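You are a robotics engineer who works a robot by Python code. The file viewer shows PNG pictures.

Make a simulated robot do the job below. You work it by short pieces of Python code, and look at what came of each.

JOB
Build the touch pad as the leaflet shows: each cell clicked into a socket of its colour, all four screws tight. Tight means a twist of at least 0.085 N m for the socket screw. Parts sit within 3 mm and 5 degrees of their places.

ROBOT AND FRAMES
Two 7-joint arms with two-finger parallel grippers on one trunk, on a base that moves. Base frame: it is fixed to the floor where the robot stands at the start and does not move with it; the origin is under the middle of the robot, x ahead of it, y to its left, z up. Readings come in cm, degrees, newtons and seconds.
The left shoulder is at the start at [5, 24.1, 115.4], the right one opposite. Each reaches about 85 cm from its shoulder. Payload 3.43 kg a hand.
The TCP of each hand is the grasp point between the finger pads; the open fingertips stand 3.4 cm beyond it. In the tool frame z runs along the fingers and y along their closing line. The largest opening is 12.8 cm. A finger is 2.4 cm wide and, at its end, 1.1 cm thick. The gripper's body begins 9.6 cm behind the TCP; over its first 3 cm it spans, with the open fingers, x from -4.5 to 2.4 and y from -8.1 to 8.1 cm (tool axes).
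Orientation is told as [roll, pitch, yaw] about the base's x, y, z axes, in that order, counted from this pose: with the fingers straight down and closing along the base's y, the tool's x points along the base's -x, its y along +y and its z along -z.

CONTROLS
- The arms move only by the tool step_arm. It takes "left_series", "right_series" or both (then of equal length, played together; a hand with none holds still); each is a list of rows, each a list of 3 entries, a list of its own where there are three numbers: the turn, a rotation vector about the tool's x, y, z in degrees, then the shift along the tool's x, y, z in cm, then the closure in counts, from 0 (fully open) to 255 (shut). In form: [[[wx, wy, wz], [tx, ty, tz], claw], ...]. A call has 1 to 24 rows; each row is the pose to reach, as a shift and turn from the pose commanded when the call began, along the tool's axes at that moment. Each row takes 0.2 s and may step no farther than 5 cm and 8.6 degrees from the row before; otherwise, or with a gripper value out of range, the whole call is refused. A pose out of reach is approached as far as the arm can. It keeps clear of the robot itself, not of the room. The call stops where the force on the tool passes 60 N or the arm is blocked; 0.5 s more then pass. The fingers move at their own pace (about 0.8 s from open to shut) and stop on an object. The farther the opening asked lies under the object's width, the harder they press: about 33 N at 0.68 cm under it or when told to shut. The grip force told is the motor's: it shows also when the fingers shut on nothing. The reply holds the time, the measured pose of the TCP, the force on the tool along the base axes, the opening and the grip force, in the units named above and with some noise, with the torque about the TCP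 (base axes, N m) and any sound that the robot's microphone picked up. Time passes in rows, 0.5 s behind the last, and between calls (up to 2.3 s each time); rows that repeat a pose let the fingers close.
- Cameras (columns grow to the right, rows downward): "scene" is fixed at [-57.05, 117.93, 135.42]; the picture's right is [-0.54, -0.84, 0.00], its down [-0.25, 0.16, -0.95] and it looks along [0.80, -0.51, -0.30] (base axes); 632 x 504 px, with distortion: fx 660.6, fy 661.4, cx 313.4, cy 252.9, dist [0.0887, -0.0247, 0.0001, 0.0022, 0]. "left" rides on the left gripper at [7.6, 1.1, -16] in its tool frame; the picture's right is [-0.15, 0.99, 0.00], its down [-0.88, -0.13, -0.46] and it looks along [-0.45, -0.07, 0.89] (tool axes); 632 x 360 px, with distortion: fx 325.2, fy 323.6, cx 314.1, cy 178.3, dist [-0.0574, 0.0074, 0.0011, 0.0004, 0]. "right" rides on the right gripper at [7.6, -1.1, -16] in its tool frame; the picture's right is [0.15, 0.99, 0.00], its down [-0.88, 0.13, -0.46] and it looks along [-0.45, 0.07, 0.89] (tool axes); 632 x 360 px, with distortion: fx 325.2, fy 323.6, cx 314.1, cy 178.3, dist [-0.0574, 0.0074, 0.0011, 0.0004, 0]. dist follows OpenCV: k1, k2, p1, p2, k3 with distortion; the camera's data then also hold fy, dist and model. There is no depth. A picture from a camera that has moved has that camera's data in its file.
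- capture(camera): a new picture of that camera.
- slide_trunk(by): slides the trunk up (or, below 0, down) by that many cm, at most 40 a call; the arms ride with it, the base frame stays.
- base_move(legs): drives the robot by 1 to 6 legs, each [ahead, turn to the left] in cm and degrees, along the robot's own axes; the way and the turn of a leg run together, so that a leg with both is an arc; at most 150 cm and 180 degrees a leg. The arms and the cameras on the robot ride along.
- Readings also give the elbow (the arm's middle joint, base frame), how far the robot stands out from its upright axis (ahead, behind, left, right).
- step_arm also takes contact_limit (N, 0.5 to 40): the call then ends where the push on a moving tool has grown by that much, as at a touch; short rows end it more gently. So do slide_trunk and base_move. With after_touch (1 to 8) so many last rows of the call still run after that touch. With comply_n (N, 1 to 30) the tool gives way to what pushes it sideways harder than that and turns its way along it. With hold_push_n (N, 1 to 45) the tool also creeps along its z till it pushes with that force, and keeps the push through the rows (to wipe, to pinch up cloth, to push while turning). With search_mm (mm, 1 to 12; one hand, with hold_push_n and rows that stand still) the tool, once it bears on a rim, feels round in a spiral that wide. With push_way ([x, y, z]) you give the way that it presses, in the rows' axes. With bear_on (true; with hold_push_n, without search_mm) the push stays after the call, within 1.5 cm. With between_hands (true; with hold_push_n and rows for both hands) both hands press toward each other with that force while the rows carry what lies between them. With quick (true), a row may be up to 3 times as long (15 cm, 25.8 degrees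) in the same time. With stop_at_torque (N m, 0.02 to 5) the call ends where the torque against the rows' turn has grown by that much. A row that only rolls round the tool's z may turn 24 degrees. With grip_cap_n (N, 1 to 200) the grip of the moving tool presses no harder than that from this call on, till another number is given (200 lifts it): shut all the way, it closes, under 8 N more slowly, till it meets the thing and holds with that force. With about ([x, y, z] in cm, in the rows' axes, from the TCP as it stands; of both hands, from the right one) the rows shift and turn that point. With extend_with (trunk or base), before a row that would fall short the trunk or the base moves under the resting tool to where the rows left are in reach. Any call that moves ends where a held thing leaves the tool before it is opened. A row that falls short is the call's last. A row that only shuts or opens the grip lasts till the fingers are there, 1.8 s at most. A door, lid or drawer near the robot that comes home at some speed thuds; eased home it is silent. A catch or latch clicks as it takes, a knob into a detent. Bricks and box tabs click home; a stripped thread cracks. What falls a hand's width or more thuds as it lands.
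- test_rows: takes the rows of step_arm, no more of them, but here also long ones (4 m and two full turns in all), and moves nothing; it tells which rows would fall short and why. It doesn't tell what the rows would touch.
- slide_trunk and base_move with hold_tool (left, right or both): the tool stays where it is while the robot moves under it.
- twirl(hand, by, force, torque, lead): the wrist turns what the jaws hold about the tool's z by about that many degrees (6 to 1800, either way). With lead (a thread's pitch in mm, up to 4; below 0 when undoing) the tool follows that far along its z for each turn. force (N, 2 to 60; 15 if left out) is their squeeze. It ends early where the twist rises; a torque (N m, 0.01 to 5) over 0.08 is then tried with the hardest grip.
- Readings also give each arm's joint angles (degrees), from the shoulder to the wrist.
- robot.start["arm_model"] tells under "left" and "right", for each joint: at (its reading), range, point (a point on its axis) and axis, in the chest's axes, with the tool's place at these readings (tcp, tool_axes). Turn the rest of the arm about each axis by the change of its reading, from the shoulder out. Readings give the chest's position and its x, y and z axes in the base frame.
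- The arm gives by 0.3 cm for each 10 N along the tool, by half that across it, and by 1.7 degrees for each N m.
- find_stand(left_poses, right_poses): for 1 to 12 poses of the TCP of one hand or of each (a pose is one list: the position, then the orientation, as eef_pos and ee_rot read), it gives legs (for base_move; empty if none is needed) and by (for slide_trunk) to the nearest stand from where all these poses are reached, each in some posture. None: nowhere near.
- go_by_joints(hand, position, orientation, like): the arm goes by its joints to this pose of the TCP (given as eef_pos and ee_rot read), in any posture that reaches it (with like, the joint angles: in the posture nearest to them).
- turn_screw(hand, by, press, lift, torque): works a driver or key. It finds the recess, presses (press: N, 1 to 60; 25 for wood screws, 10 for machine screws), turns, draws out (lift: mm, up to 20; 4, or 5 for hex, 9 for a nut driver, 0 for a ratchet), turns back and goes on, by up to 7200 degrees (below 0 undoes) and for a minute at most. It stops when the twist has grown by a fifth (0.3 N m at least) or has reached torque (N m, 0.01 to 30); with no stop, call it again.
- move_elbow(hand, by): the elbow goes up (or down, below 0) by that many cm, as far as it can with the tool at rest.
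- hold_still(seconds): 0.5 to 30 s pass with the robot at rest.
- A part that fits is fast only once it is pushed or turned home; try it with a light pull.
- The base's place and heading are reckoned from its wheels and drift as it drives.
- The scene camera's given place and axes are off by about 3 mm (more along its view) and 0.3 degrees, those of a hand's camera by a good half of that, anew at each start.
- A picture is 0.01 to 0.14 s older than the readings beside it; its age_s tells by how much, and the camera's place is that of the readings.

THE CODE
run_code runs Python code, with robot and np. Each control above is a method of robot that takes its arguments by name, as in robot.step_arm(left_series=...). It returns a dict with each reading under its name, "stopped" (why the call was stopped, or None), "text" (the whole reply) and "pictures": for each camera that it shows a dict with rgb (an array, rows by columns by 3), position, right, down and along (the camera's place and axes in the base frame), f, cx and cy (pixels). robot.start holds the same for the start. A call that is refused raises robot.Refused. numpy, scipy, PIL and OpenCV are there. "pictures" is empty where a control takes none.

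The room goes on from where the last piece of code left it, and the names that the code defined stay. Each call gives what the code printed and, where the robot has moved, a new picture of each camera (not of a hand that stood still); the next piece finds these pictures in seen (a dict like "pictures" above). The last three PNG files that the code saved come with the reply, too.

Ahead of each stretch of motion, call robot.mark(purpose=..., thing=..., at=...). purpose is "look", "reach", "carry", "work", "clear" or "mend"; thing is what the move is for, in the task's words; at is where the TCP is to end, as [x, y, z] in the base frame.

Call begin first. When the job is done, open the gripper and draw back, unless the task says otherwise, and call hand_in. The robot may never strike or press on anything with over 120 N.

Request:
begin()

```text
The code runs in /workdir/runs/start0.
clock: 0.0
left_eef_pos: [33.35, 49.84, 115.55]
left_ee_rot: [0.0, 0.0, 0.0]
left_force: [0.3, -0.1, -0.9]
left_ft_torque: [-0.02, -0.01, 0.0]
left_finger_gap: 12.79
left_grip_force: 0.3
left_joint angles: [9.9, 121.2, 4.5, 92.6, 122.2, -102.4, 4.7]
left_elbow: [4.15, 50.63, 131.62]
right_eef_pos: [37.19, 2.36, 109.36]
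right_ee_rot: [0.0, -0.1, 0.0]
right_force: [0.0, -0.1, 0.2]
right_ft_torque: [0.0, -0.01, 0.0]
right_finger_gap: 12.82
right_grip_force: 0.0
right_joint angles: [106.9, 7.7, -76.4, 91.9, -72.2, 104.6, -91.5]
right_elbow: [34.63, -26.06, 124.58]
trunk travel left (down, up): [-32.5, 7.6]
robot x, y, heading: [0.07, 0.0, 0.1]
stands out: [42.0, 28.0, 58.0, 32.0]
chest position: [0.03, -0.06, 115.43]
chest axes: [[1.0, 0.0, 0.0], [0.0, 1.0, 0.0], [0.0, 0.0, 1.0]]
at 0 s; pictures: scene, right, left
```

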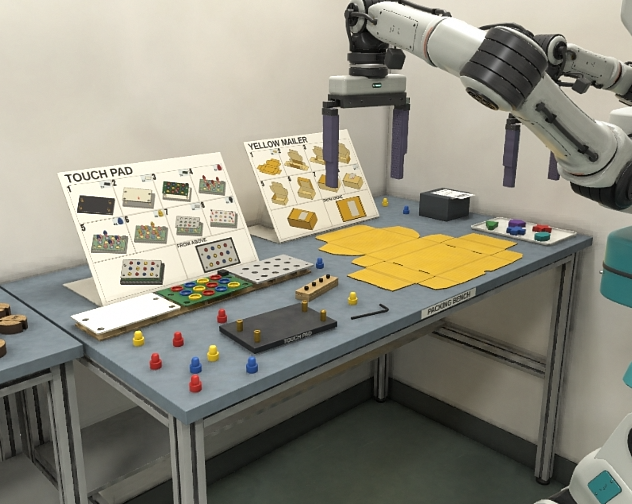

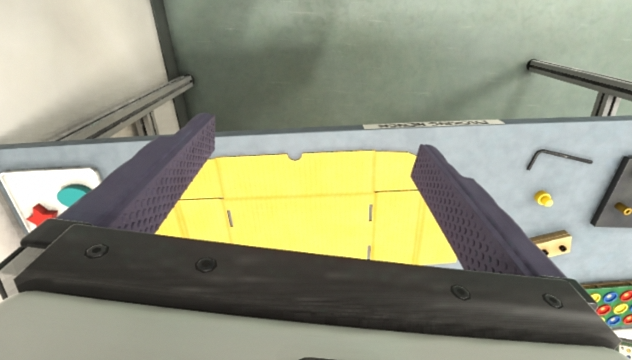

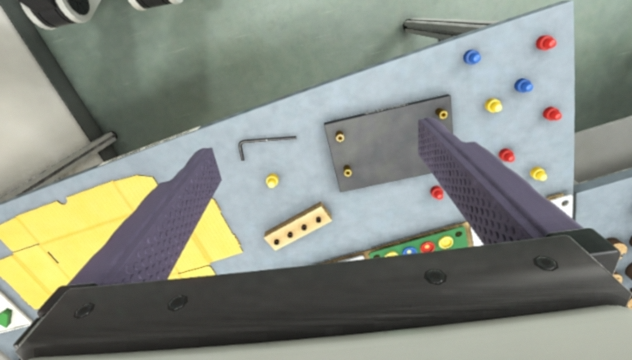

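```python
import numpy as np, cv2, json
from PIL import Image
S=robot.start
print(S.keys())
for k,v in S['pictures'].items():
    print(k,{a:(b if a!='rgb' else b.shape) for a,b in v.items()})
print(S['arm_model'])
def save(img,name,box=None,s=1):
    im=Image.fromarray(img)
    if box: im=im.crop(box)
    if s!=1: im=im.resize((int(im.width*s),int(im.height*s)),Image.LANCZOS)
    im.save(name)
sc=S['pictures']['scene']['rgb']
save(sc,'a.png',(50,140,270,310),6)
save(sc,'b.png',(60,240,410,410),4)
```

```text
dict_keys(['stopped', 'text', 'clock', 'left_eef_pos', 'left_ee_rot', 'left_force', 'left_ft_torque', 'left_finger_gap', 'left_grip_force', 'left_joint angles', 'left_elbow', 'right_eef_pos', 'right_ee_rot', 'right_force', 'right_ft_torque', 'right_finger_gap', 'right_grip_force', 'right_joint angles', 'right_elbow', 'trunk travel left (down, up)', 'robot x, y, heading', 'stands out', 'chest position', 'chest axes', 'pictures', 'arm_model'])
scene {'position': array([-57.05, 117.93, 135.42]), 'right': array([-0.5374, -0.8433,  0.    ]), 'down': array([-0.2533,  0.1614, -0.9538]), 'along': array([ 0.8044, -0.5126, -0.3003]), 'f': 660.6, 'cx': 313.4, 'cy': 252.9, 'fy': 661.4, 'dist': array([ 0.0887, -0.0247,  0.0001,  0.0022,  0.    ]), 'model': 'radial', 'age_s': 0.056, 'rgb': (504, 632, 3)}
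right {'position': array([ 29.67,   1.34, 125.42]), 'right': array([-1.477e-01,  9.890e-01,  3.000e-04]), 'down': array([0.8802, 0.1312, 0.4562]), 'along': array([ 0.4511,  0.0676, -0.8899]), 'f': 325.2, 'cx': 314.1, 'cy': 178.3, 'fy': 323.6, 'dist': array([-0.0574,  0.0074,  0.0011,  0.0004,  0.    ]), 'model': 'radial', 'age_s': 0.02, 'rgb': (360, 632, 3)}
left {'position': array([ 25.75,  51.  , 131.54]), 'right': array([ 0.1463,  0.9893, -0.001 ]), 'down': array([ 0.8807, -0.1298,  0.4555]), 'along': array([ 0.4505, -0.0675, -0.8902]), 'f': 325.2, 'cx': 314.1, 'cy': 178.3, 'fy': 323.6, 'dist': array([-0.0574,  0.0074,  0.0011,  0.0004,  0.    ]), 'model': 'radial', 'age_s': 0.042, 'rgb': (360, 632, 3)}
{'left': {'at': [9.94, 121.19, 4.49, 92.64, 122.2, -102.37, 4.71], 'range': [[-66.0, 170.0], [-23.0, 147.0], [-147.0, 147.0], [2.0, 144.0], [-164.0, 164.0], [-115.0, 115.0], [-172.0, 172.0]], 'point': [[5.0, 17.68, 0.0], [5.0, 24.12, 0.0], [4.17, 32.07, 4.74], [4.17, 50.55, 16.29], [13.43, 51.49, 19.39], [33.28, 49.86, 23.76], [33.28, 49.86, 18.26]], 'axis': [[0.0, -1.0, 0.0], [0.985, 0.0, 0.1727], [0.0894, -0.8555, -0.5101], [0.2244, 0.5162, -0.8265], [-0.9735, 0.0799, -0.2144], [-0.0818, -0.9966, 0.0], [-0.0001, 0.0, 1.0]], 'slides': [False, False, False, False, False, False, False], 'tcp': [33.29, 49.86, 0.16], 'tool_axes': [[-1.0, -0.0003, -0.0001], [-0.0003, 1.0, 0.0], [0.0001, 0.0, -1.0]]}, 'right': {'at': [106.86, 7.69, -76.43, 91.85, -72.22, 104.62, -91.52], 'range': [[-66.0, 170.0], [-23.0, 147.0], [-147.0, 147.0], [2.0, 144.0], [-164.0, 164.0], [-115.0, 115.0], [-172.0, 172.0]], 'point': [[5.0, -17.67, 0.0], [5.0, -24.11, 0.0], [13.82, -25.36, 2.67], [34.51, -26.33, 9.44], [36.66, -17.25, 12.46], [37.18, 2.48, 17.61], [37.18, 2.48, 12.11]], 'axis': [[0.0, -1.0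, 0.0], [0.2901, 0.0, -0.957], [0.9484, -0.1337, 0.2875], [-0.312, -0.2326, 0.9212], [0.0256, 0.9672, 0.2529], [-0.9996, 0.0266, -0.0003], [0.0004, 0.0004, -1.0]], 'slides': [False, False, False, False, False, False, False], 'tcp': [37.19, 2.48, -5.99], 'tool_axes': [[-1.0, 0.0, -0.0004], [0.0, 1.0, 0.0004], [0.0004, 0.0004, -1.0]]}}
at 0 s; pictures: a.png, b.png
```

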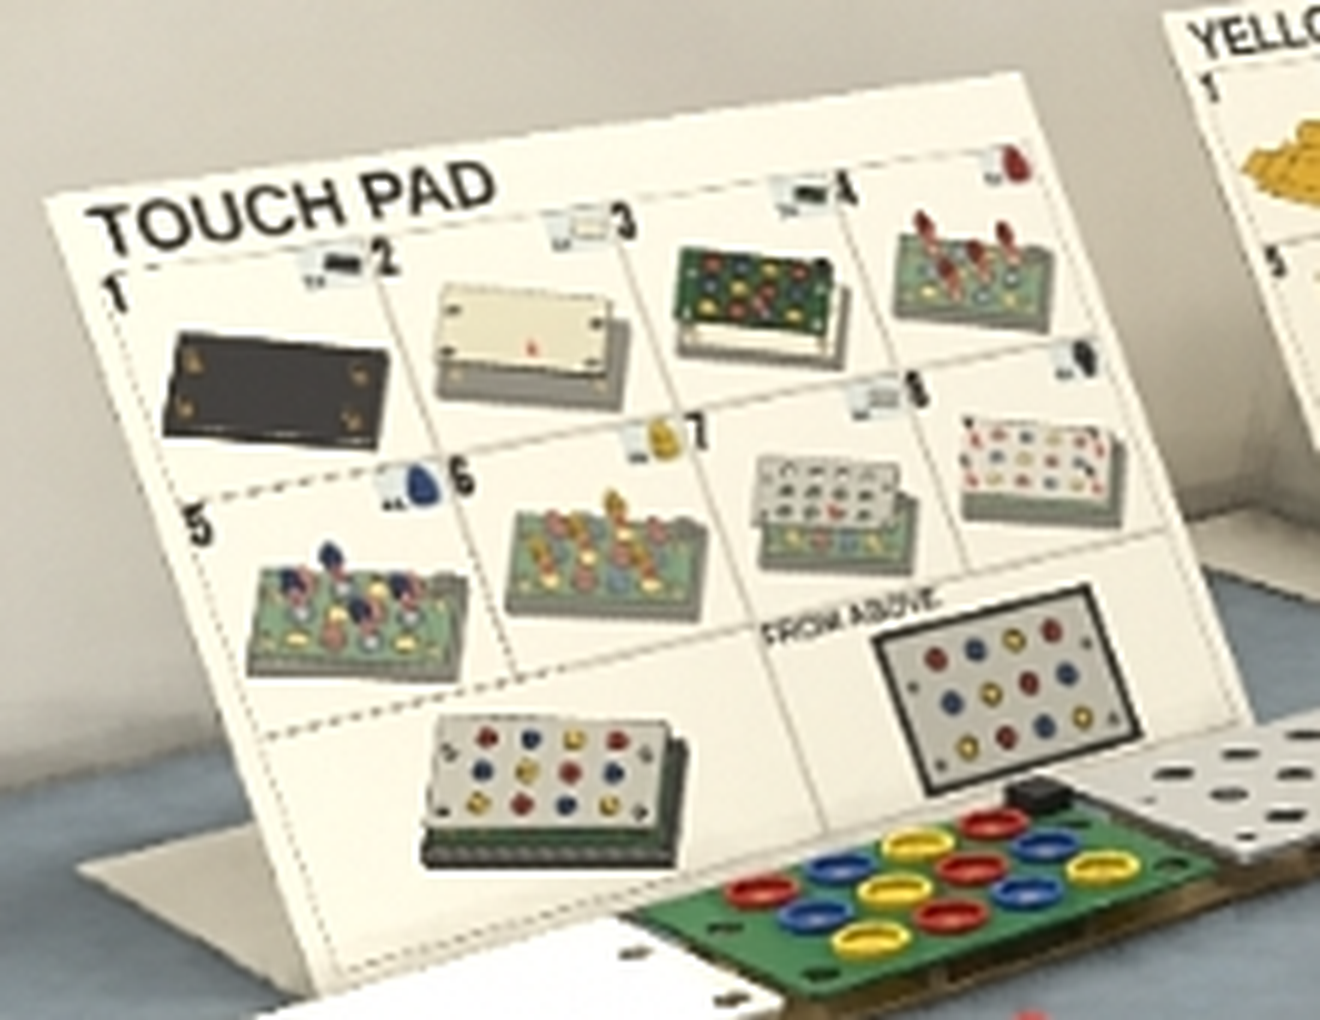

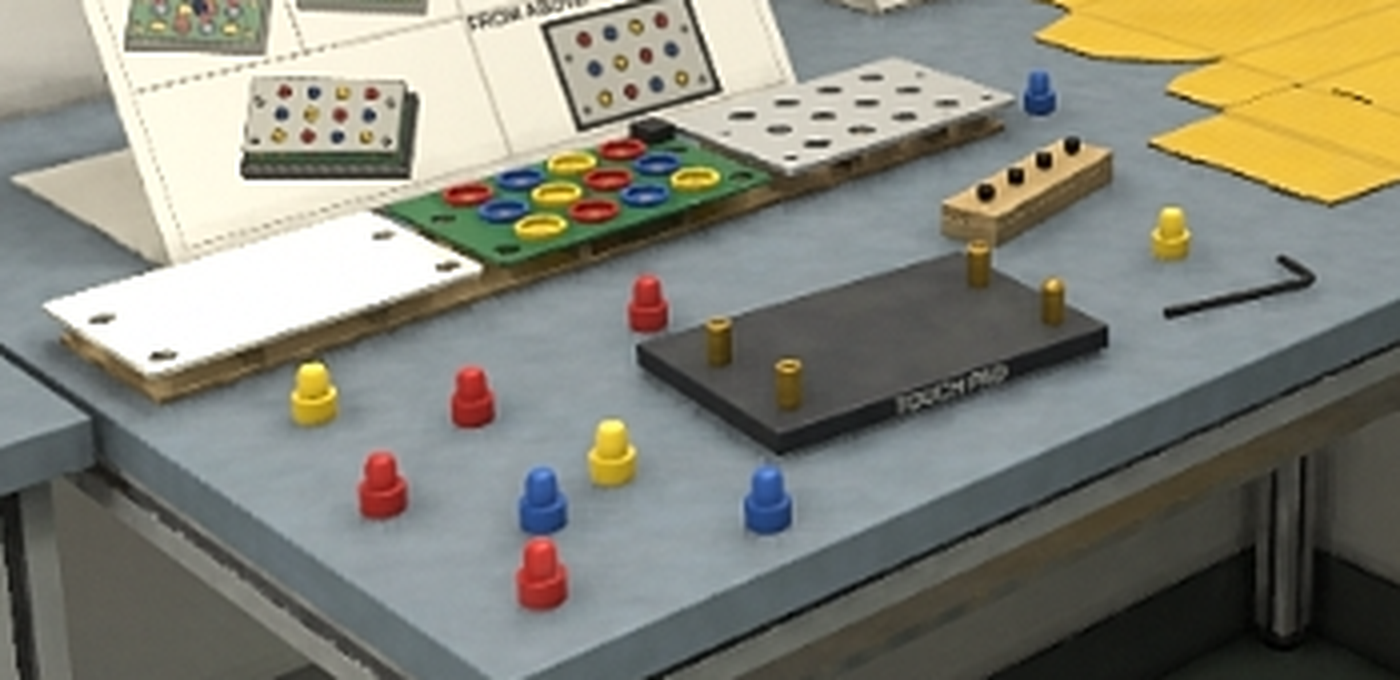

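```python
def cap(cam,n=1):
    ps=[robot.capture(camera=cam)['pictures'][cam] for i in range(n)]
    p=dict(ps[-1]); p['rgbf']=np.mean([q['rgb'].astype(float) for q in ps],0); p['rgb']=np.clip(p['rgbf']+.5,0,255).astype(np.uint8)
    for k in ['position','right','down','along']:
        p[k]=np.mean([q[k] for q in ps],0)
    return p
r=robot.capture(camera='scene'); print(r['text'])
sc0=cap('scene',10); l0=cap('left',6); r0=cap('right',6)
save(sc0['rgb'],'a.png',(50,140,270,310),6)
save(l0['rgb'],'b.png',(200,0,632,280),3.5)
save(sc0['rgb'],'c.png',(300,160,610,330),4.5)
```

```text
taken
at 0 s; pictures: a.png, b.png, c.png
```

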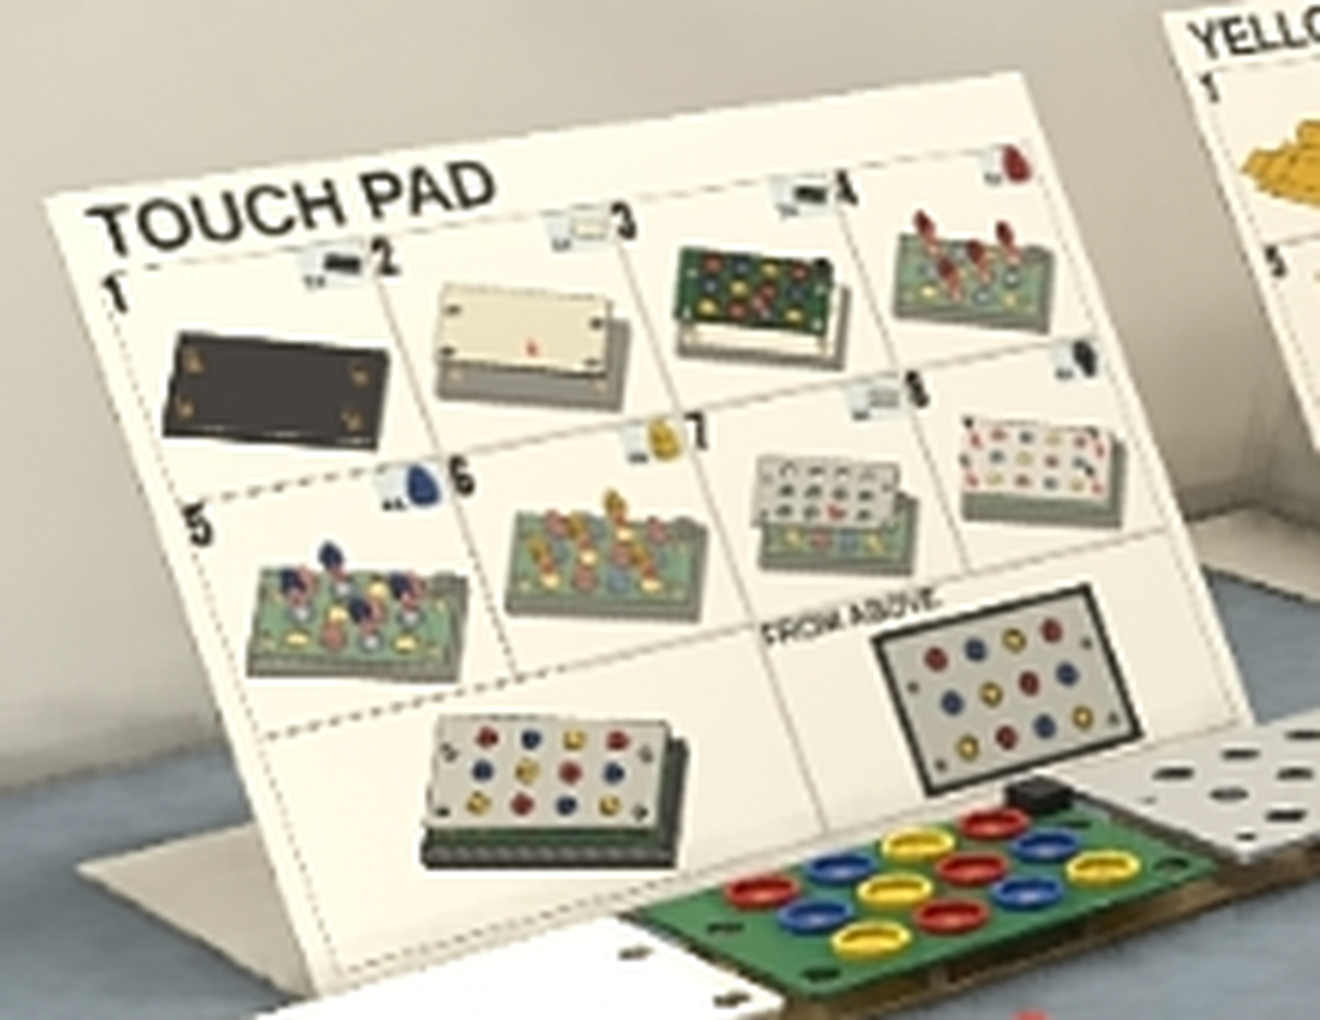

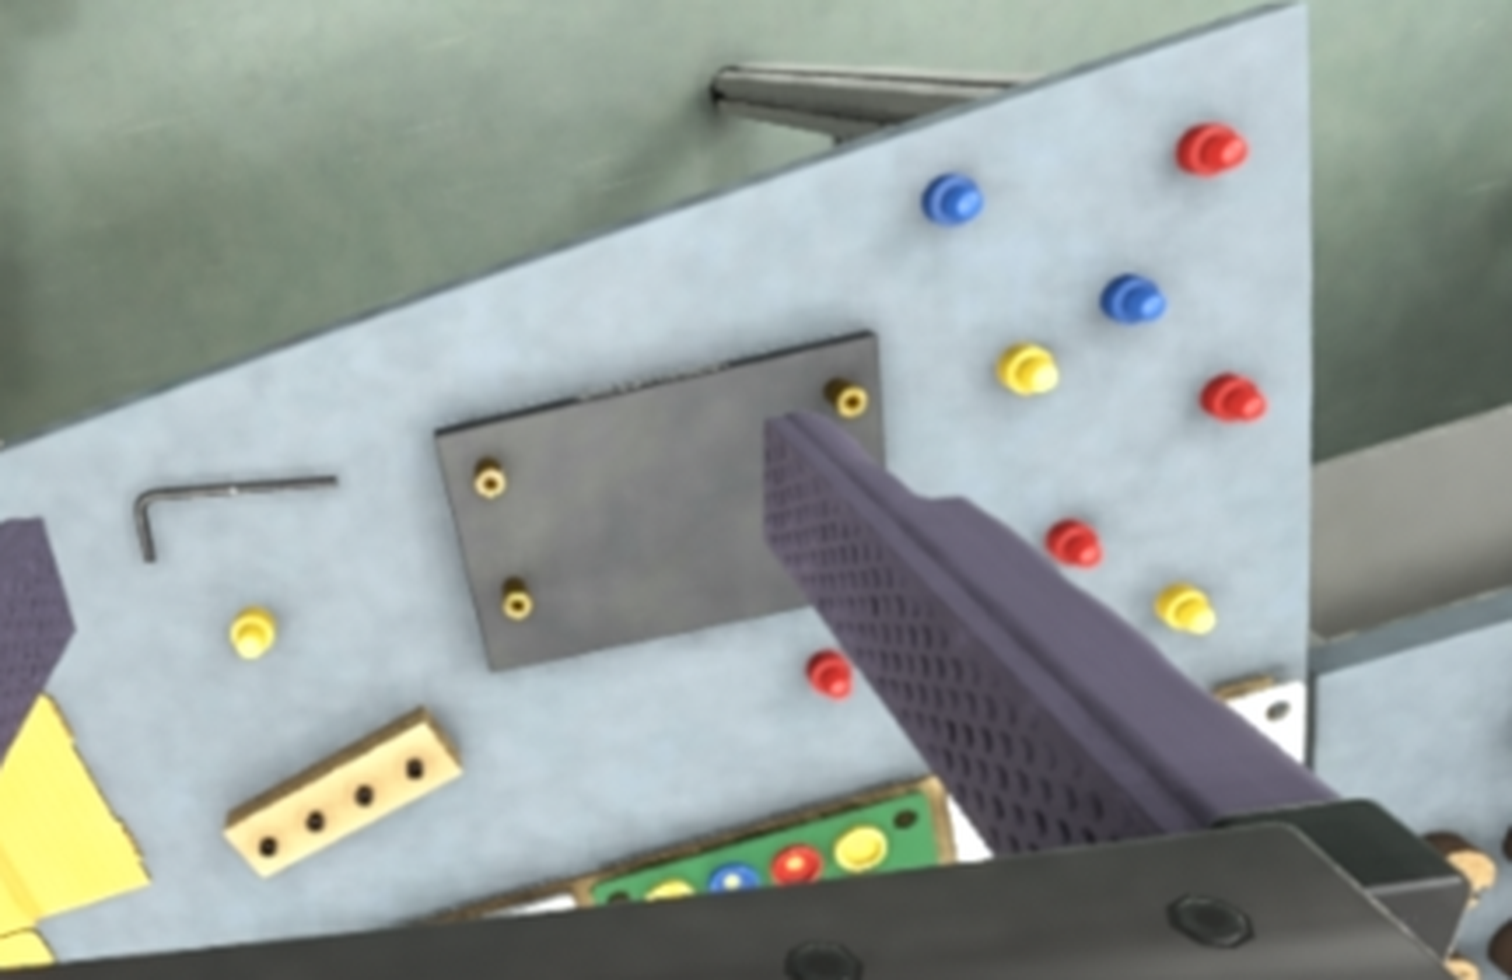

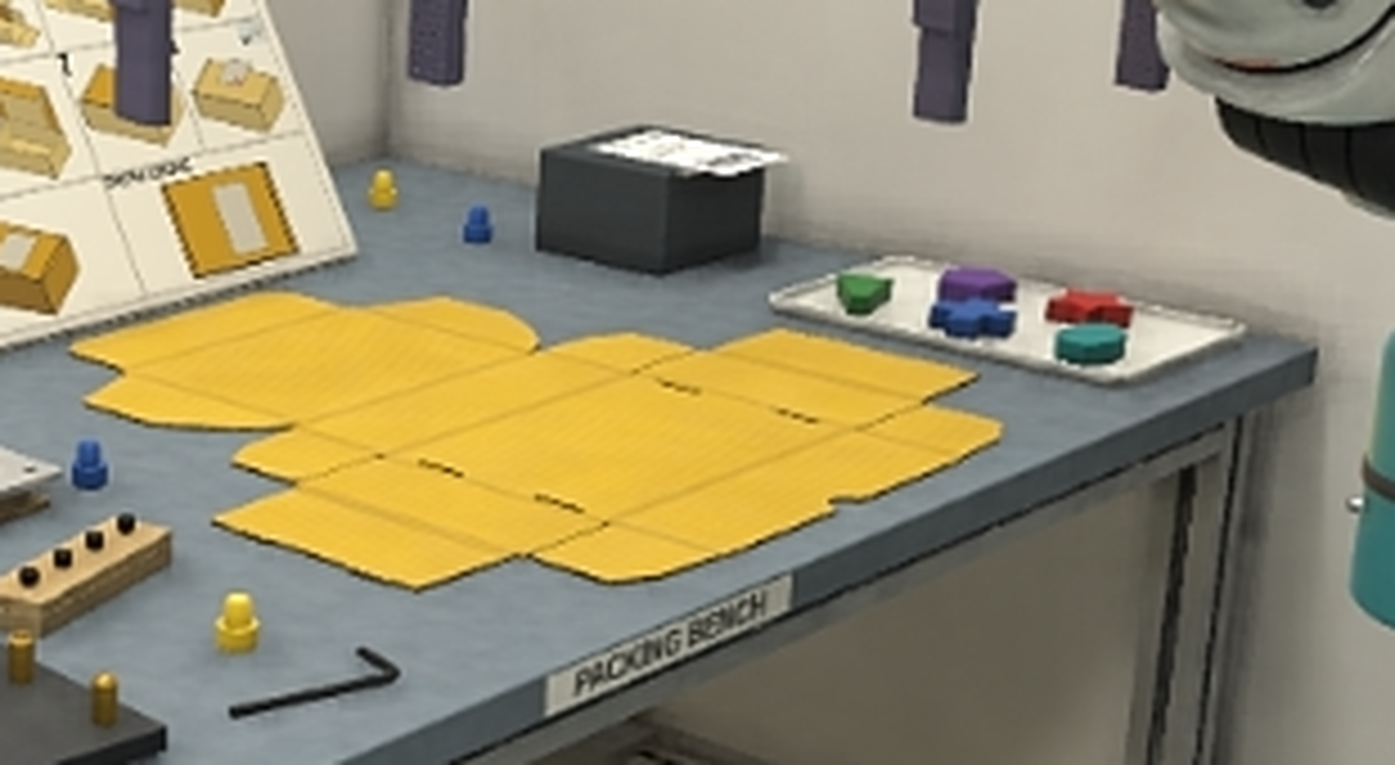

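```python
from scipy.spatial.transform import Rotation as Rot
from scipy.optimize import least_squares
np.set_printoptions(precision=2,suppress=True,linewidth=160)
def KM(p): return np.array([[p['f'],0,p['cx']],[0,p['fy'],p['cy']],[0,0,1.]])
def RM(p):
    M=np.array([p['right'],p['down'],p['along']]); u,s,vt=np.linalg.svd(M); return u@vt
def proj(p,X):
    X=np.asarray(X,float); sh=X.shape[:-1]; X=X.reshape(-1,3)
    c=(X-p['position'])@RM(p).T
    x=c[:,0]/c[:,2]; y=c[:,1]/c[:,2]; k1,k2,p1,p2,k3=p['dist']; r2=x*x+y*y
    d=1+k1*r2+k2*r2*r2+k3*r2**3
    xd=x*d+2*p1*x*y+p2*(r2+2*x*x); yd=y*d+p1*(r2+2*y*y)+2*p2*x*y
    out=np.stack([p['f']*xd+p['cx'],p['fy']*yd+p['cy']],-1)
    out[(c[:,2]<=0)|(r2>3)]=-1e4
    return out.reshape(sh+(2,))
def ray(p,uv):
    n=cv2.undistortPointsIter(np.array(uv,float).reshape(-1,1,2),KM(p),np.array(p['dist'],float),None,None,(3,50,1e-9)).reshape(-1,2)
    d=np.c_[n,np.ones(len(n))]@RM(p); d/=np.linalg.norm(d,axis=1)[:,None]
    return d[0] if np.ndim(uv)==1 else d
def onz(p,uv,z):
    d=ray(p,uv); t=(z-p['position'][2])/d[...,2]; return p['position']+d*np.asarray(t)[...,None]
def tri(*obs):
    A=np.zeros((3,3));b=np.zeros(3)
    for p,uv in obs:
        d=ray(p,uv); M=np.eye(3)-np.outer(d,d); A+=M; b+=M@p['position']
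    X=np.linalg.solve(A,b); return X,[np.round(proj(p,X)-uv,1) for p,uv in obs]
def unz(uv,box,s): return ((np.array(uv,float)+.5)/s-.5+np.array(box[:2]))
bs=(60,240);bl=(200,0)
pairs={'postFL':((789,364),(851,402)),'postFR':((1052,285),(490,482)),'postBR':((979,245),(517,604)),
'scr1':((986,187),(415,770)),'scr4':((1072,141),(268,848)),'keytip':((1168,314),(336,481)),'keyshort':((1283,259),(151,560)),
'baseFL':((780,433),(875,336)),'baseFR':((1108,327),(437,435)),'yel':((1172,210),(252,645)),'redA':((541,542),(1232,153)),'greenhole':((507,249),(905,820))}
for k,(a,b) in pairs.items():
    print(k,*tri((sc0,unz(a,bs,4)),(l0,unz(b,bl,3.5))))
```

```text
postFL [41.21 67.43 86.05] [array([0.1, 0. ]), array([0.1, 0.1])]
postFR [42.58 52.3  86.05] [array([0.1, 0. ]), array([0.1, 0.1])]
postBR [48.38 52.85 86.29] [array([0.2, 0.1]), array([0.2, 0.2])]
scr1 [57.02 47.07 85.54] [array([0.2, 0.1]), array([0.2, 0.1])]
scr4 [60.64 39.05 85.58] [array([0.2, 0.1]), array([0.2, 0.1])]
keytip [42.57 45.44 82.98] [array([-0.5, -0.1]), array([-0.5, -0.3])]
keyshort [45.09 36.23 83.1 ] [array([-0.6, -0. ]), array([-0.7, -0.4])]
baseFL [39.12 69.1  83.93] [array([-0.2, -0.1]), array([-0.2, -0.1])]
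baseFR [40.79 50.28 84.04] [array([-0.2, -0.1]), array([-0.3, -0.2])]
yel [49.03 40.56 85.48] [array([-0.3, -0.1]), array([-0.3, -0.2])]
redA [33.39 82.71 85.  ] [array([0.2, 0.1]), array([0.2, 0.1])]
greenhole [64.51 71.51 84.64] [array([0.3, 0.3]), array([0.4, 0.3])]
at 0 s; pictures: none, as the robot has not moved
```

```python
from PIL import ImageDraw
def ortho(p,z,xr,yr,ppc,name=None,grid=5,marks=(),ret=False):
    # up = +x, left = +y
    xs=np.arange(xr[1],xr[0],-1/ppc); ys=np.arange(yr[1],yr[0],-1/ppc)
    X,Y=np.meshgrid(xs,ys,indexing='ij')
    uv=proj(p,np.stack([X,Y,np.full_like(X,z)],-1)).astype(np.float32)
    im=cv2.remap(p['rgb'],uv[...,0],uv[...,1],cv2.INTER_CUBIC)
    if ret: return im,xs,ys
    I=Image.fromarray(im); d=ImageDraw.Draw(I,'RGBA')
    if grid:
        for x in np.arange(np.ceil(xr[0]/grid)*grid,xr[1],grid):
            r=(xr[1]-x)*ppc; d.line([(0,r),(I.width,r)],fill=(255,0,255,60)); d.text((2,r),f'{x:g}',fill=(255,0,255,255))
        for y in np.arange(np.ceil(yr[0]/grid)*grid,yr[1],grid):
            c=(yr[1]-y)*ppc; d.line([(c,0),(c,I.height)],fill=(255,0,255,60)); d.text((c+2,2),f'{y:g}',fill=(255,0,255,255))
    for m in marks:
        r=(xr[1]-m[0])*ppc; c=(yr[1]-m[1])*ppc
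        d.line([(c-5,r),(c+5,r)],fill=(0,255,255,255)); d.line([(c,r-5),(c,r+5)],fill=(0,255,255,255))
        if len(m)>2:
            q=m[2]*ppc; d.ellipse([c-q,r-q,c+q,r+q],outline=(0,255,255,255))
    if name: I.save(name)
    return I
ortho(sc0,82.8,(20,115),(-60,105),9,'a.png',10)
ortho(sc0,84.6,(55,85),(28,98),22,'b.png',5)
ortho(l0,84.0,(28,70),(30,92),24,'c.png',5)
print(onz(sc0,unz((383,205),(300,160),4.5),82.8),onz(sc0,unz((478,239),(300,160),4.5),82.8),onz(sc0,unz((90,482),(300,160),4.5),82.8))
```

```text
[116.68 -21.8   82.8 ] [104.53 -20.93  82.8 ] [73.41 32.96 82.8 ]
at 0 s; pictures: a.png, b.png, c.png
```

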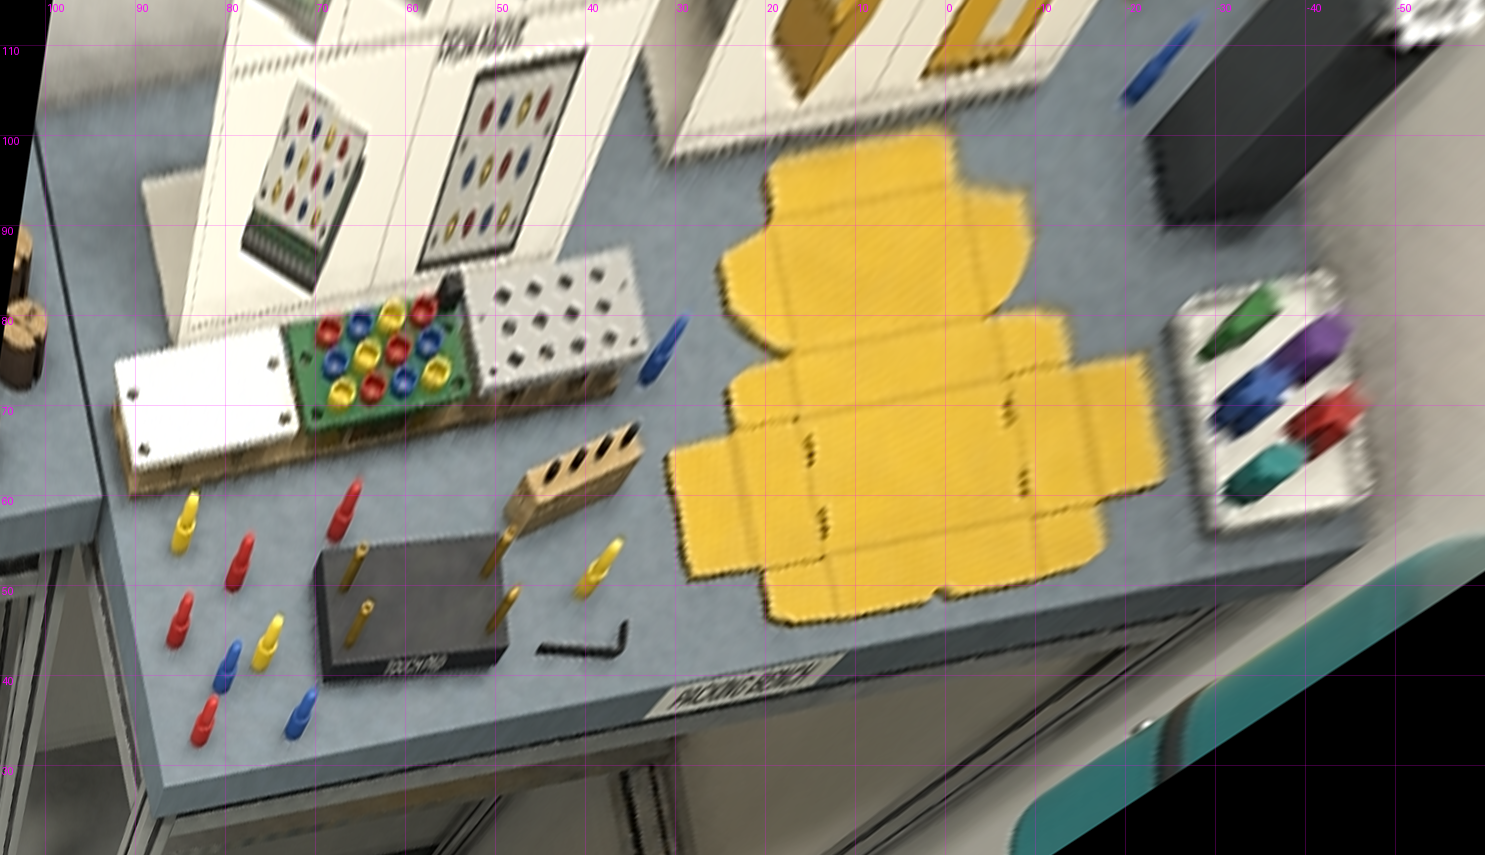

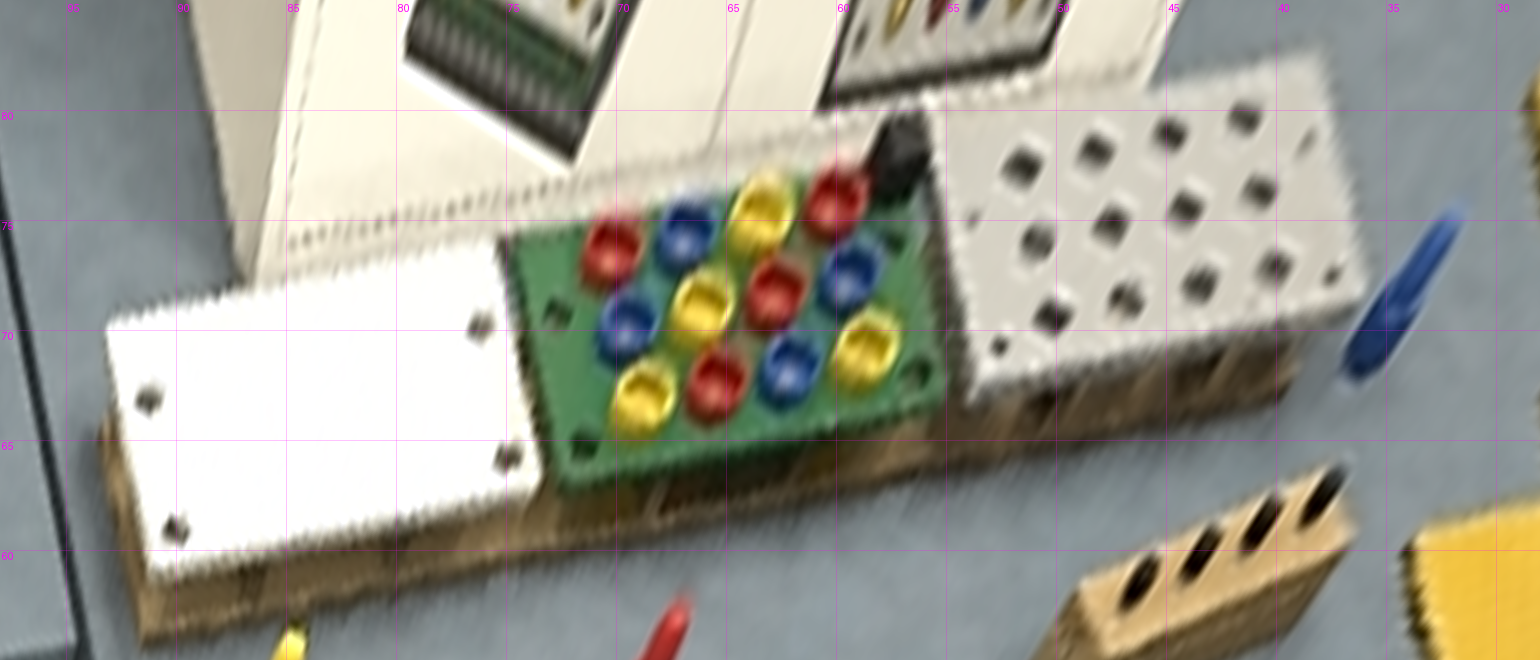

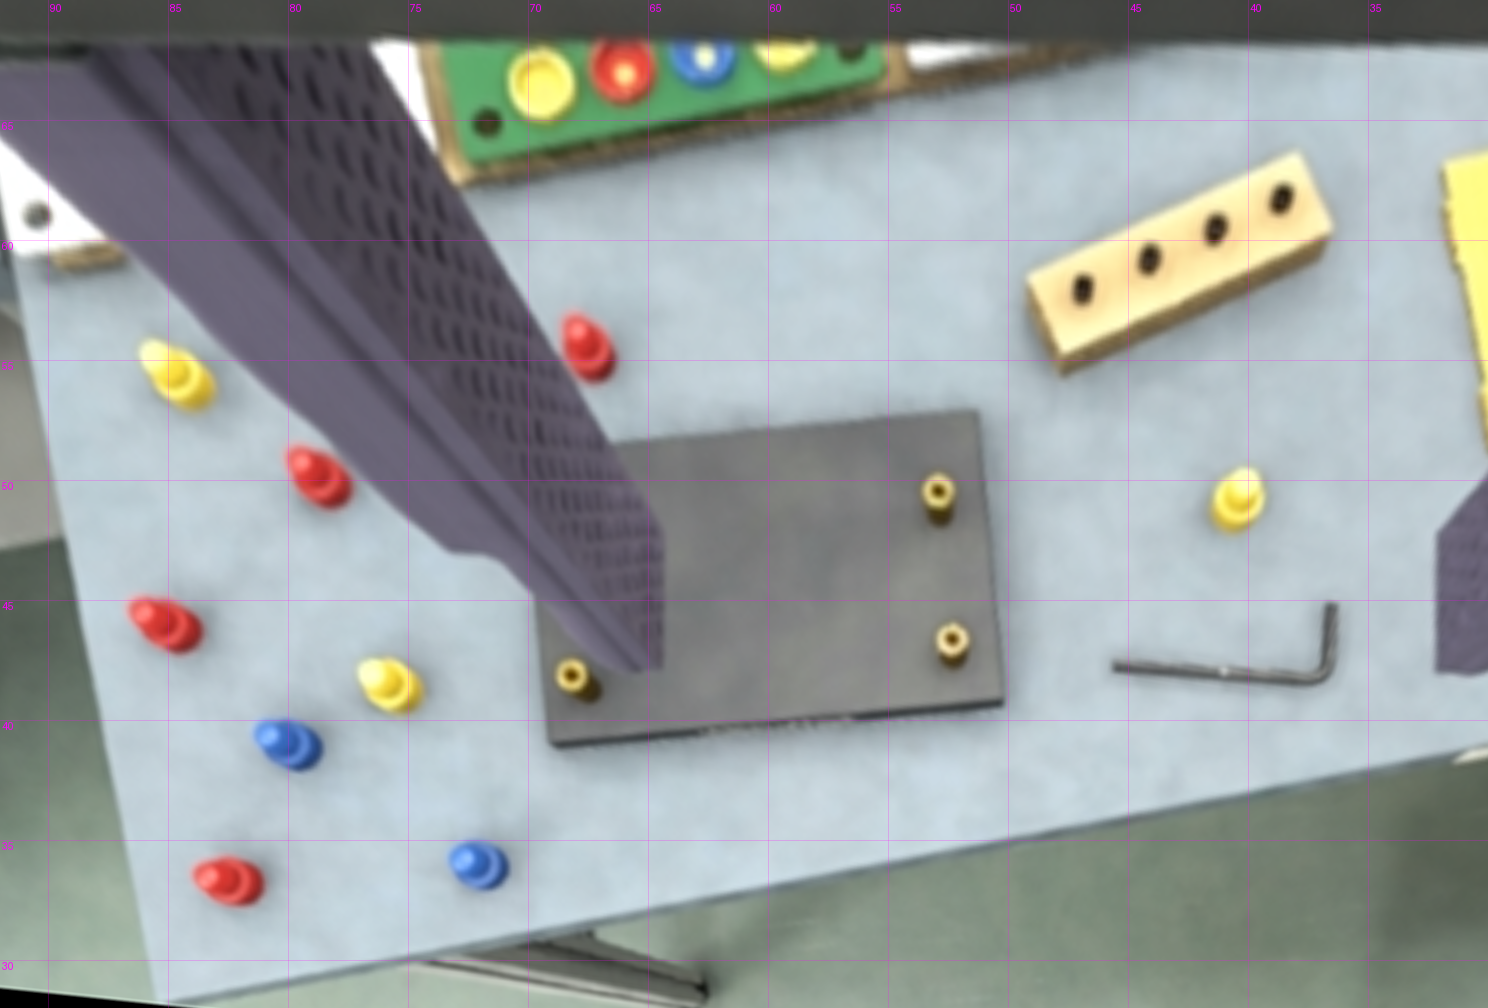

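```python
def fs(**k):
    r=robot.find_stand(**k); print(r['text'][:400]); return r
r=fs(left_poses=[[66.8,83.3,87,0,0,-78],[70.5,64.7,87,0,0,-78],[74.5,46,87,0,0,-78],[46,60.4,87,0,0,-85],[33,82.5,87,0,0,0]])
print(r.keys())
r=fs(left_poses=[[66.8,83.3,87,0,0,102],[70.5,64.7,87,0,0,102],[74.5,46,87,0,0,102],[46,60.4,87,0,0,95],[33,82.5,87,0,0,0]])
r=fs(right_poses=[[116.7,-21.8,87,0,0,11],[104.5,-21,87,0,0,11]])
r=fs(right_poses=[[114.7,-21.8,86,0,-45,11],[102.5,-21,86,0,-45,11]])
r=fs(right_poses=[[116.7,-21.8,87,0,0,11]],left_poses=[[104.5,-21,87,0,0,11]])
save(sc0['rgb'],'a.png',(400,0,632,504),2.5)
save(l0['rgb'],'b.png',(0,0,316,180),4)
save(r0['rgb'],'c.png',None,2.2)
for uv in [(570,490),(600,440),(602,270),(625,240),(628,380)]:
    d=ray(sc0,uv)
    print(uv,[sc0['position']+d*(y-sc0['position'][1])/d[1] for y in (15,8,0)])
```

```text
legs: [[0.0, 45.0], [31.82, 0.0], [0.0, -45.0]]
by: 0.0
dict_keys(['stopped', 'text', 'legs', 'by', 'pictures'])
legs: [[0.0, 45.0], [31.82, 0.0], [0.0, -45.0]]
by: 0.0
legs: None
by: None
legs: [[0.0, -26.6], [33.54, 0.0], [0.0, 56.6]]
by: 0.0
legs: None
by: None
(570, 490) [array([10.9 , 15.  , 51.24]), array([15.53,  8.  , 45.51]), array([20.81,  0.  , 38.97])]
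(600, 440) [array([ 6.16, 15.  , 65.06]), array([10.46,  8.  , 60.27]), array([15.37, -0.  , 54.81])]
(602, 270) [array([10.06, 15.  , 97.03]), array([14.62,  8.  , 94.42]), array([19.84,  0.  , 91.44])]
(625, 240) [array([  6.72,  15.  , 103.35]), array([ 11.06,   8.  , 101.17]), array([16.02,  0.  , 98.68])]
(628, 380) [array([ 2.61, 15.  , 78.98]), array([ 6.67,  8.  , 75.14]), array([11.31,  0.  , 70.75])]
at 0 s; pictures: scene, a.png, b.png, c.png
```

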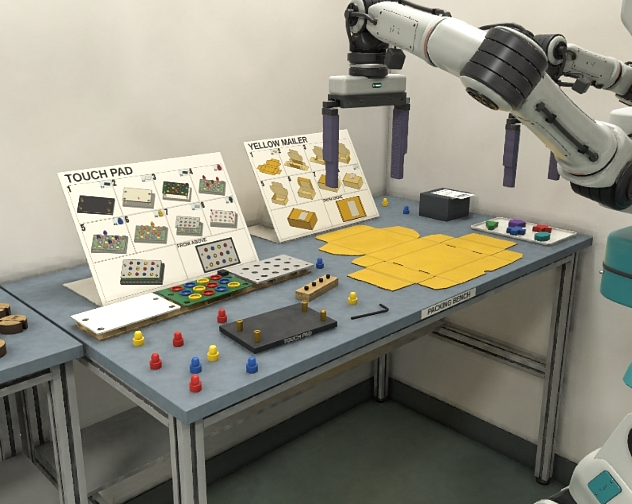

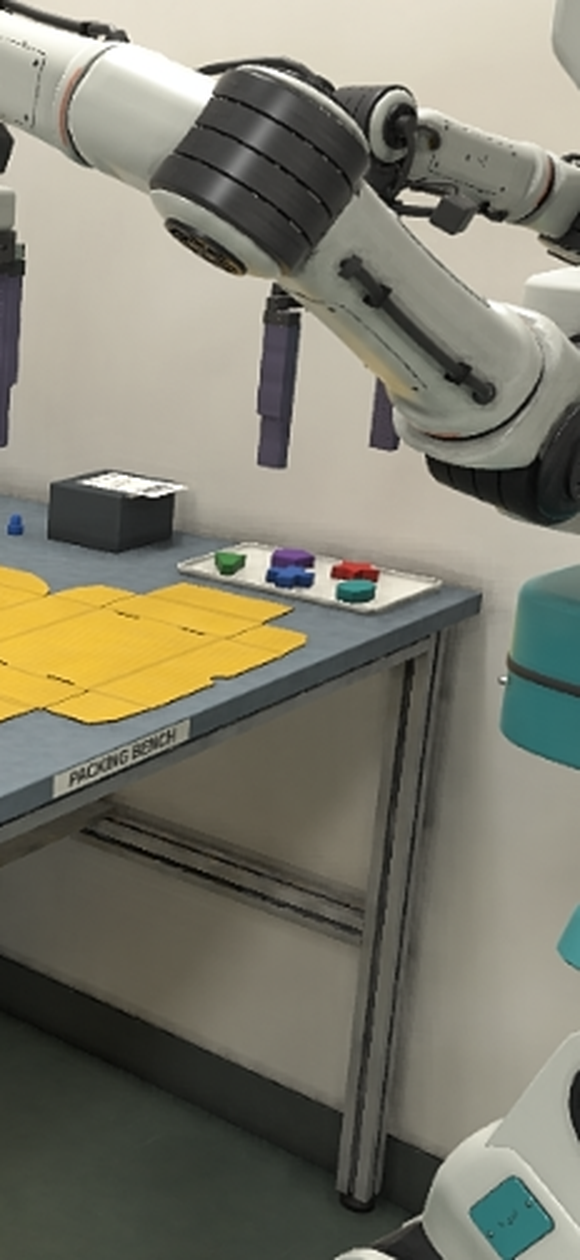

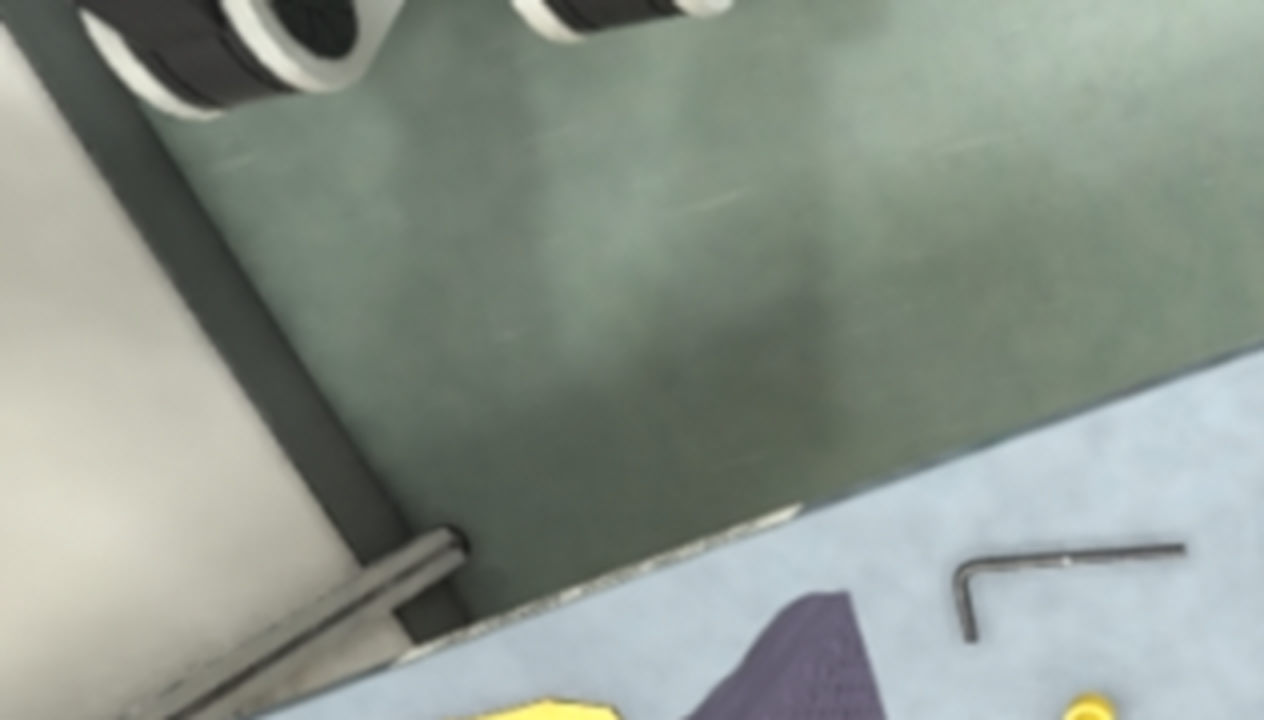

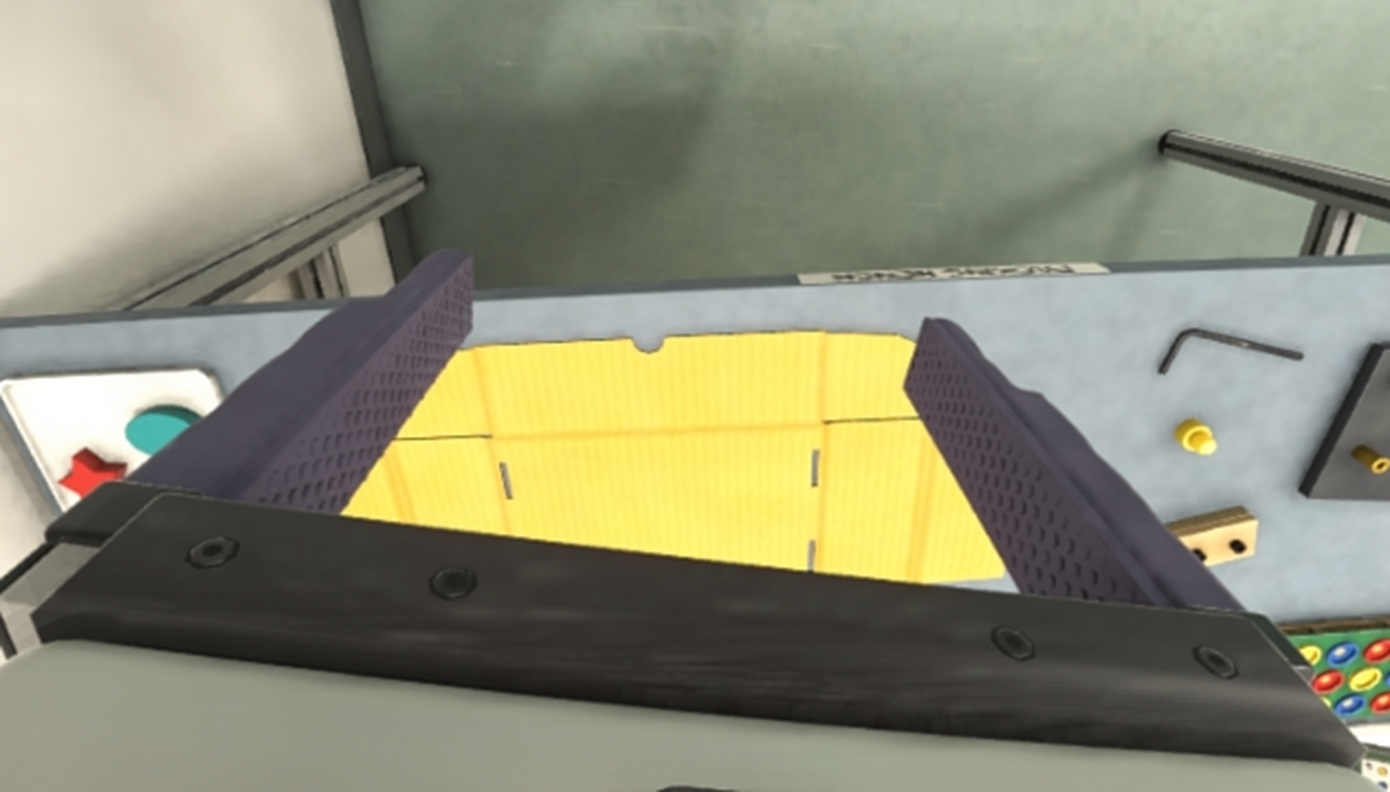

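```python
AM=S['arm_model']
R0=np.diag([-1.,1,-1])
def RPY(rpy): return Rot.from_euler('xyz',rpy,degrees=True).as_matrix()@R0
def toRPY(R): return Rot.from_matrix(R@R0.T).as_euler('xyz',degrees=True)
def fk(h,q,full=False):
    m=AM[h]; R=np.eye(3); t=np.zeros(3); pts=[];axs=[]
    for i in range(7):
        a=np.array(m['axis'][i]); a=a/np.linalg.norm(a); p=np.array(m['point'][i])
        pts.append(R@p+t); axs.append(R@a)
        th=np.radians(q[i]-m['at'][i]); K=np.array([[0,-a[2],a[1]],[a[2],0,-a[0]],[-a[1],a[0],0]])
        Ri=np.eye(3)+np.sin(th)*K+(1-np.cos(th))*K@K
        t=R@(p-Ri@p)+t; R=R@Ri
    P=R@np.array(m['tcp'])+t; RR=R@np.array(m['tool_axes']).T
    return (P,RR,np.array(pts),np.array(axs)) if full else (P,RR)
def chest(stand):
    x,y,hd,z=stand; return np.array([x,y,z]),Rot.from_euler('z',hd,degrees=True).as_matrix()
def ik(h,P,R,stand,q0,it=80,marg=3):
    c,Rc=chest(stand); Pl=Rc.T@(np.array(P)-c); Rl=Rc.T@R
    q=np.array(q0,float); rg=np.array(AM[h]['range'])
    for i in range(it):
        p,r,pts,axs=fk(h,q,True)
        e=np.r_[Pl-p,20*Rot.from_matrix(Rl@r.T).as_rotvec()]
        if np.linalg.norm(e)<0.01: break
        J=np.r_[np.cross(axs,p-pts).T,20*axs.T]
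        w=np.ones(7)
        for k in range(2):
            Jw=J*w; dq=w*(Jw.T@np.linalg.solve(Jw@Jw.T+1.0*np.eye(6),e))
            qn=q+np.degrees(dq); bad=(qn<rg[:,0]+marg)|(qn>rg[:,1]-marg)
            if not bad.any(): break
            w[bad]=0.05
        s=min(1,0.3/max(abs(dq).max(),1e-9))
        q=np.clip(q+np.degrees(dq)*s,rg[:,0]+marg,rg[:,1]-marg)
    return q,np.linalg.norm(e)
for h in ['left','right']:
    P,R,pts,axs=fk(h,AM[h]['at'],True)
    print(h,np.linalg.norm(pts[3]-pts[1]),np.linalg.norm(pts[5]-pts[3]))
    for e in [2,20,30,40,50,60,90,120,144]:
        q=list(AM[h]['at']);q[3]=e; pts=fk(h,q,True)[2]; print(e,round(np.linalg.norm(pts[5]-pts[1]),1),end='; ')
    print()
for uv in [(48,28),(80,22),(140,10),(175,3)]:
    print(uv,[onz(l0,uv,z) for z in (10,20,30,45,55)])
def stand_of(r):
    if r['legs'] is None: return None
    x,y,h=robot.start['robot x, y, heading']
    for a,t in r['legs']:
        x+=a*np.cos(np.radians(h+t/2)); y+=a*np.sin(np.radians(h+t/2)); h+=t
    return np.round([x,y,h,r['by'],x*.98+y*.2,-x*.2+y*.98],1)
for x in range(80,125,4):
    r=robot.find_stand(right_poses=[[x,-21.8,87,0,0,11]]); print(x,stand_of(r))
for x in range(70,105,4):
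    r=robot.find_stand(left_poses=[[x,60,87,0,0,11]]); print(x,stand_of(r))
```

```text
left 31.057976431184304 30.061089467948428
2 61.0; 20 60.8; 30 59.9; 40 58.7; 50 57.0; 60 54.8; 90 46.0; 120 34.0; 144 22.7; 
right 31.06255140840816 30.06482828821745
2 61.1; 20 60.8; 30 60.0; 40 58.7; 50 57.0; 60 54.8; 90 46.0; 120 34.0; 144 22.7; 
(48, 28) [array([ 13.97, -42.63,  10.  ]), array([ 14.94, -34.93,  20.  ]), array([ 15.91, -27.22,  30.  ]), array([ 17.36, -15.67,  45.  ]), array([18.33, -7.96, 55.  ])]
(80, 22) [array([ 14.3 , -30.06,  10.  ]), array([ 15.24, -23.39,  20.  ]), array([ 16.19, -16.72,  30.  ]), array([17.6 , -6.72, 45.  ]), array([18.54, -0.05, 55.  ])]
(140, 10) [array([14.51, -7.43, 10.  ]), array([15.44, -2.62, 20.  ]), array([16.36,  2.19, 30.  ]), array([17.75,  9.4 , 45.  ]), array([18.67, 14.2 , 55.  ])]
(175, 3) [array([14.52,  5.23, 10.  ]), array([15.45,  8.99, 20.  ]), array([16.37, 12.76, 30.  ]), array([17.76, 18.41, 45.  ]), array([18.68, 22.17, 55.  ])]
80 [ 30.1  -7.4   0.1   0.   28.  -13.3]
84 [30.1  0.1 15.1  0.  29.5 -6. ]
88 [30.1  0.1 15.1  0.  29.5 -6. ]
92 [ 30.1 -15.   30.1   0.   26.5 -20.7]
96 [ 30.1 -15.   30.1   0.   26.5 -20.7]
100 [ 30.1 -15.   90.1 -20.   26.5 -20.7]
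104 [ 30.1 -15.   90.1 -20.   26.5 -20.7]
108 [ 30.1 -15.   90.1 -20.   26.5 -20.7]
112 None
116 None
120 None
124 None
70 [22.5 15.   0.1  0.  25.1 10.2]
74 [22.5 22.5  0.1  0.  26.6 17.6]
78 [ 22.5  15.  -14.9   0.   25.1  10.2]
82 [ 15.   30.  -59.9   0.   20.7  26.4]
86 [ 15.   37.5 -59.9   0.   22.2  33.8]
90 [ 15.   45.  -59.9 -10.   23.7  41.1]
94 [ 15.   45.  -59.9 -10.   23.7  41.1]
98 None
102 None
at 0 s; pictures: scene
```

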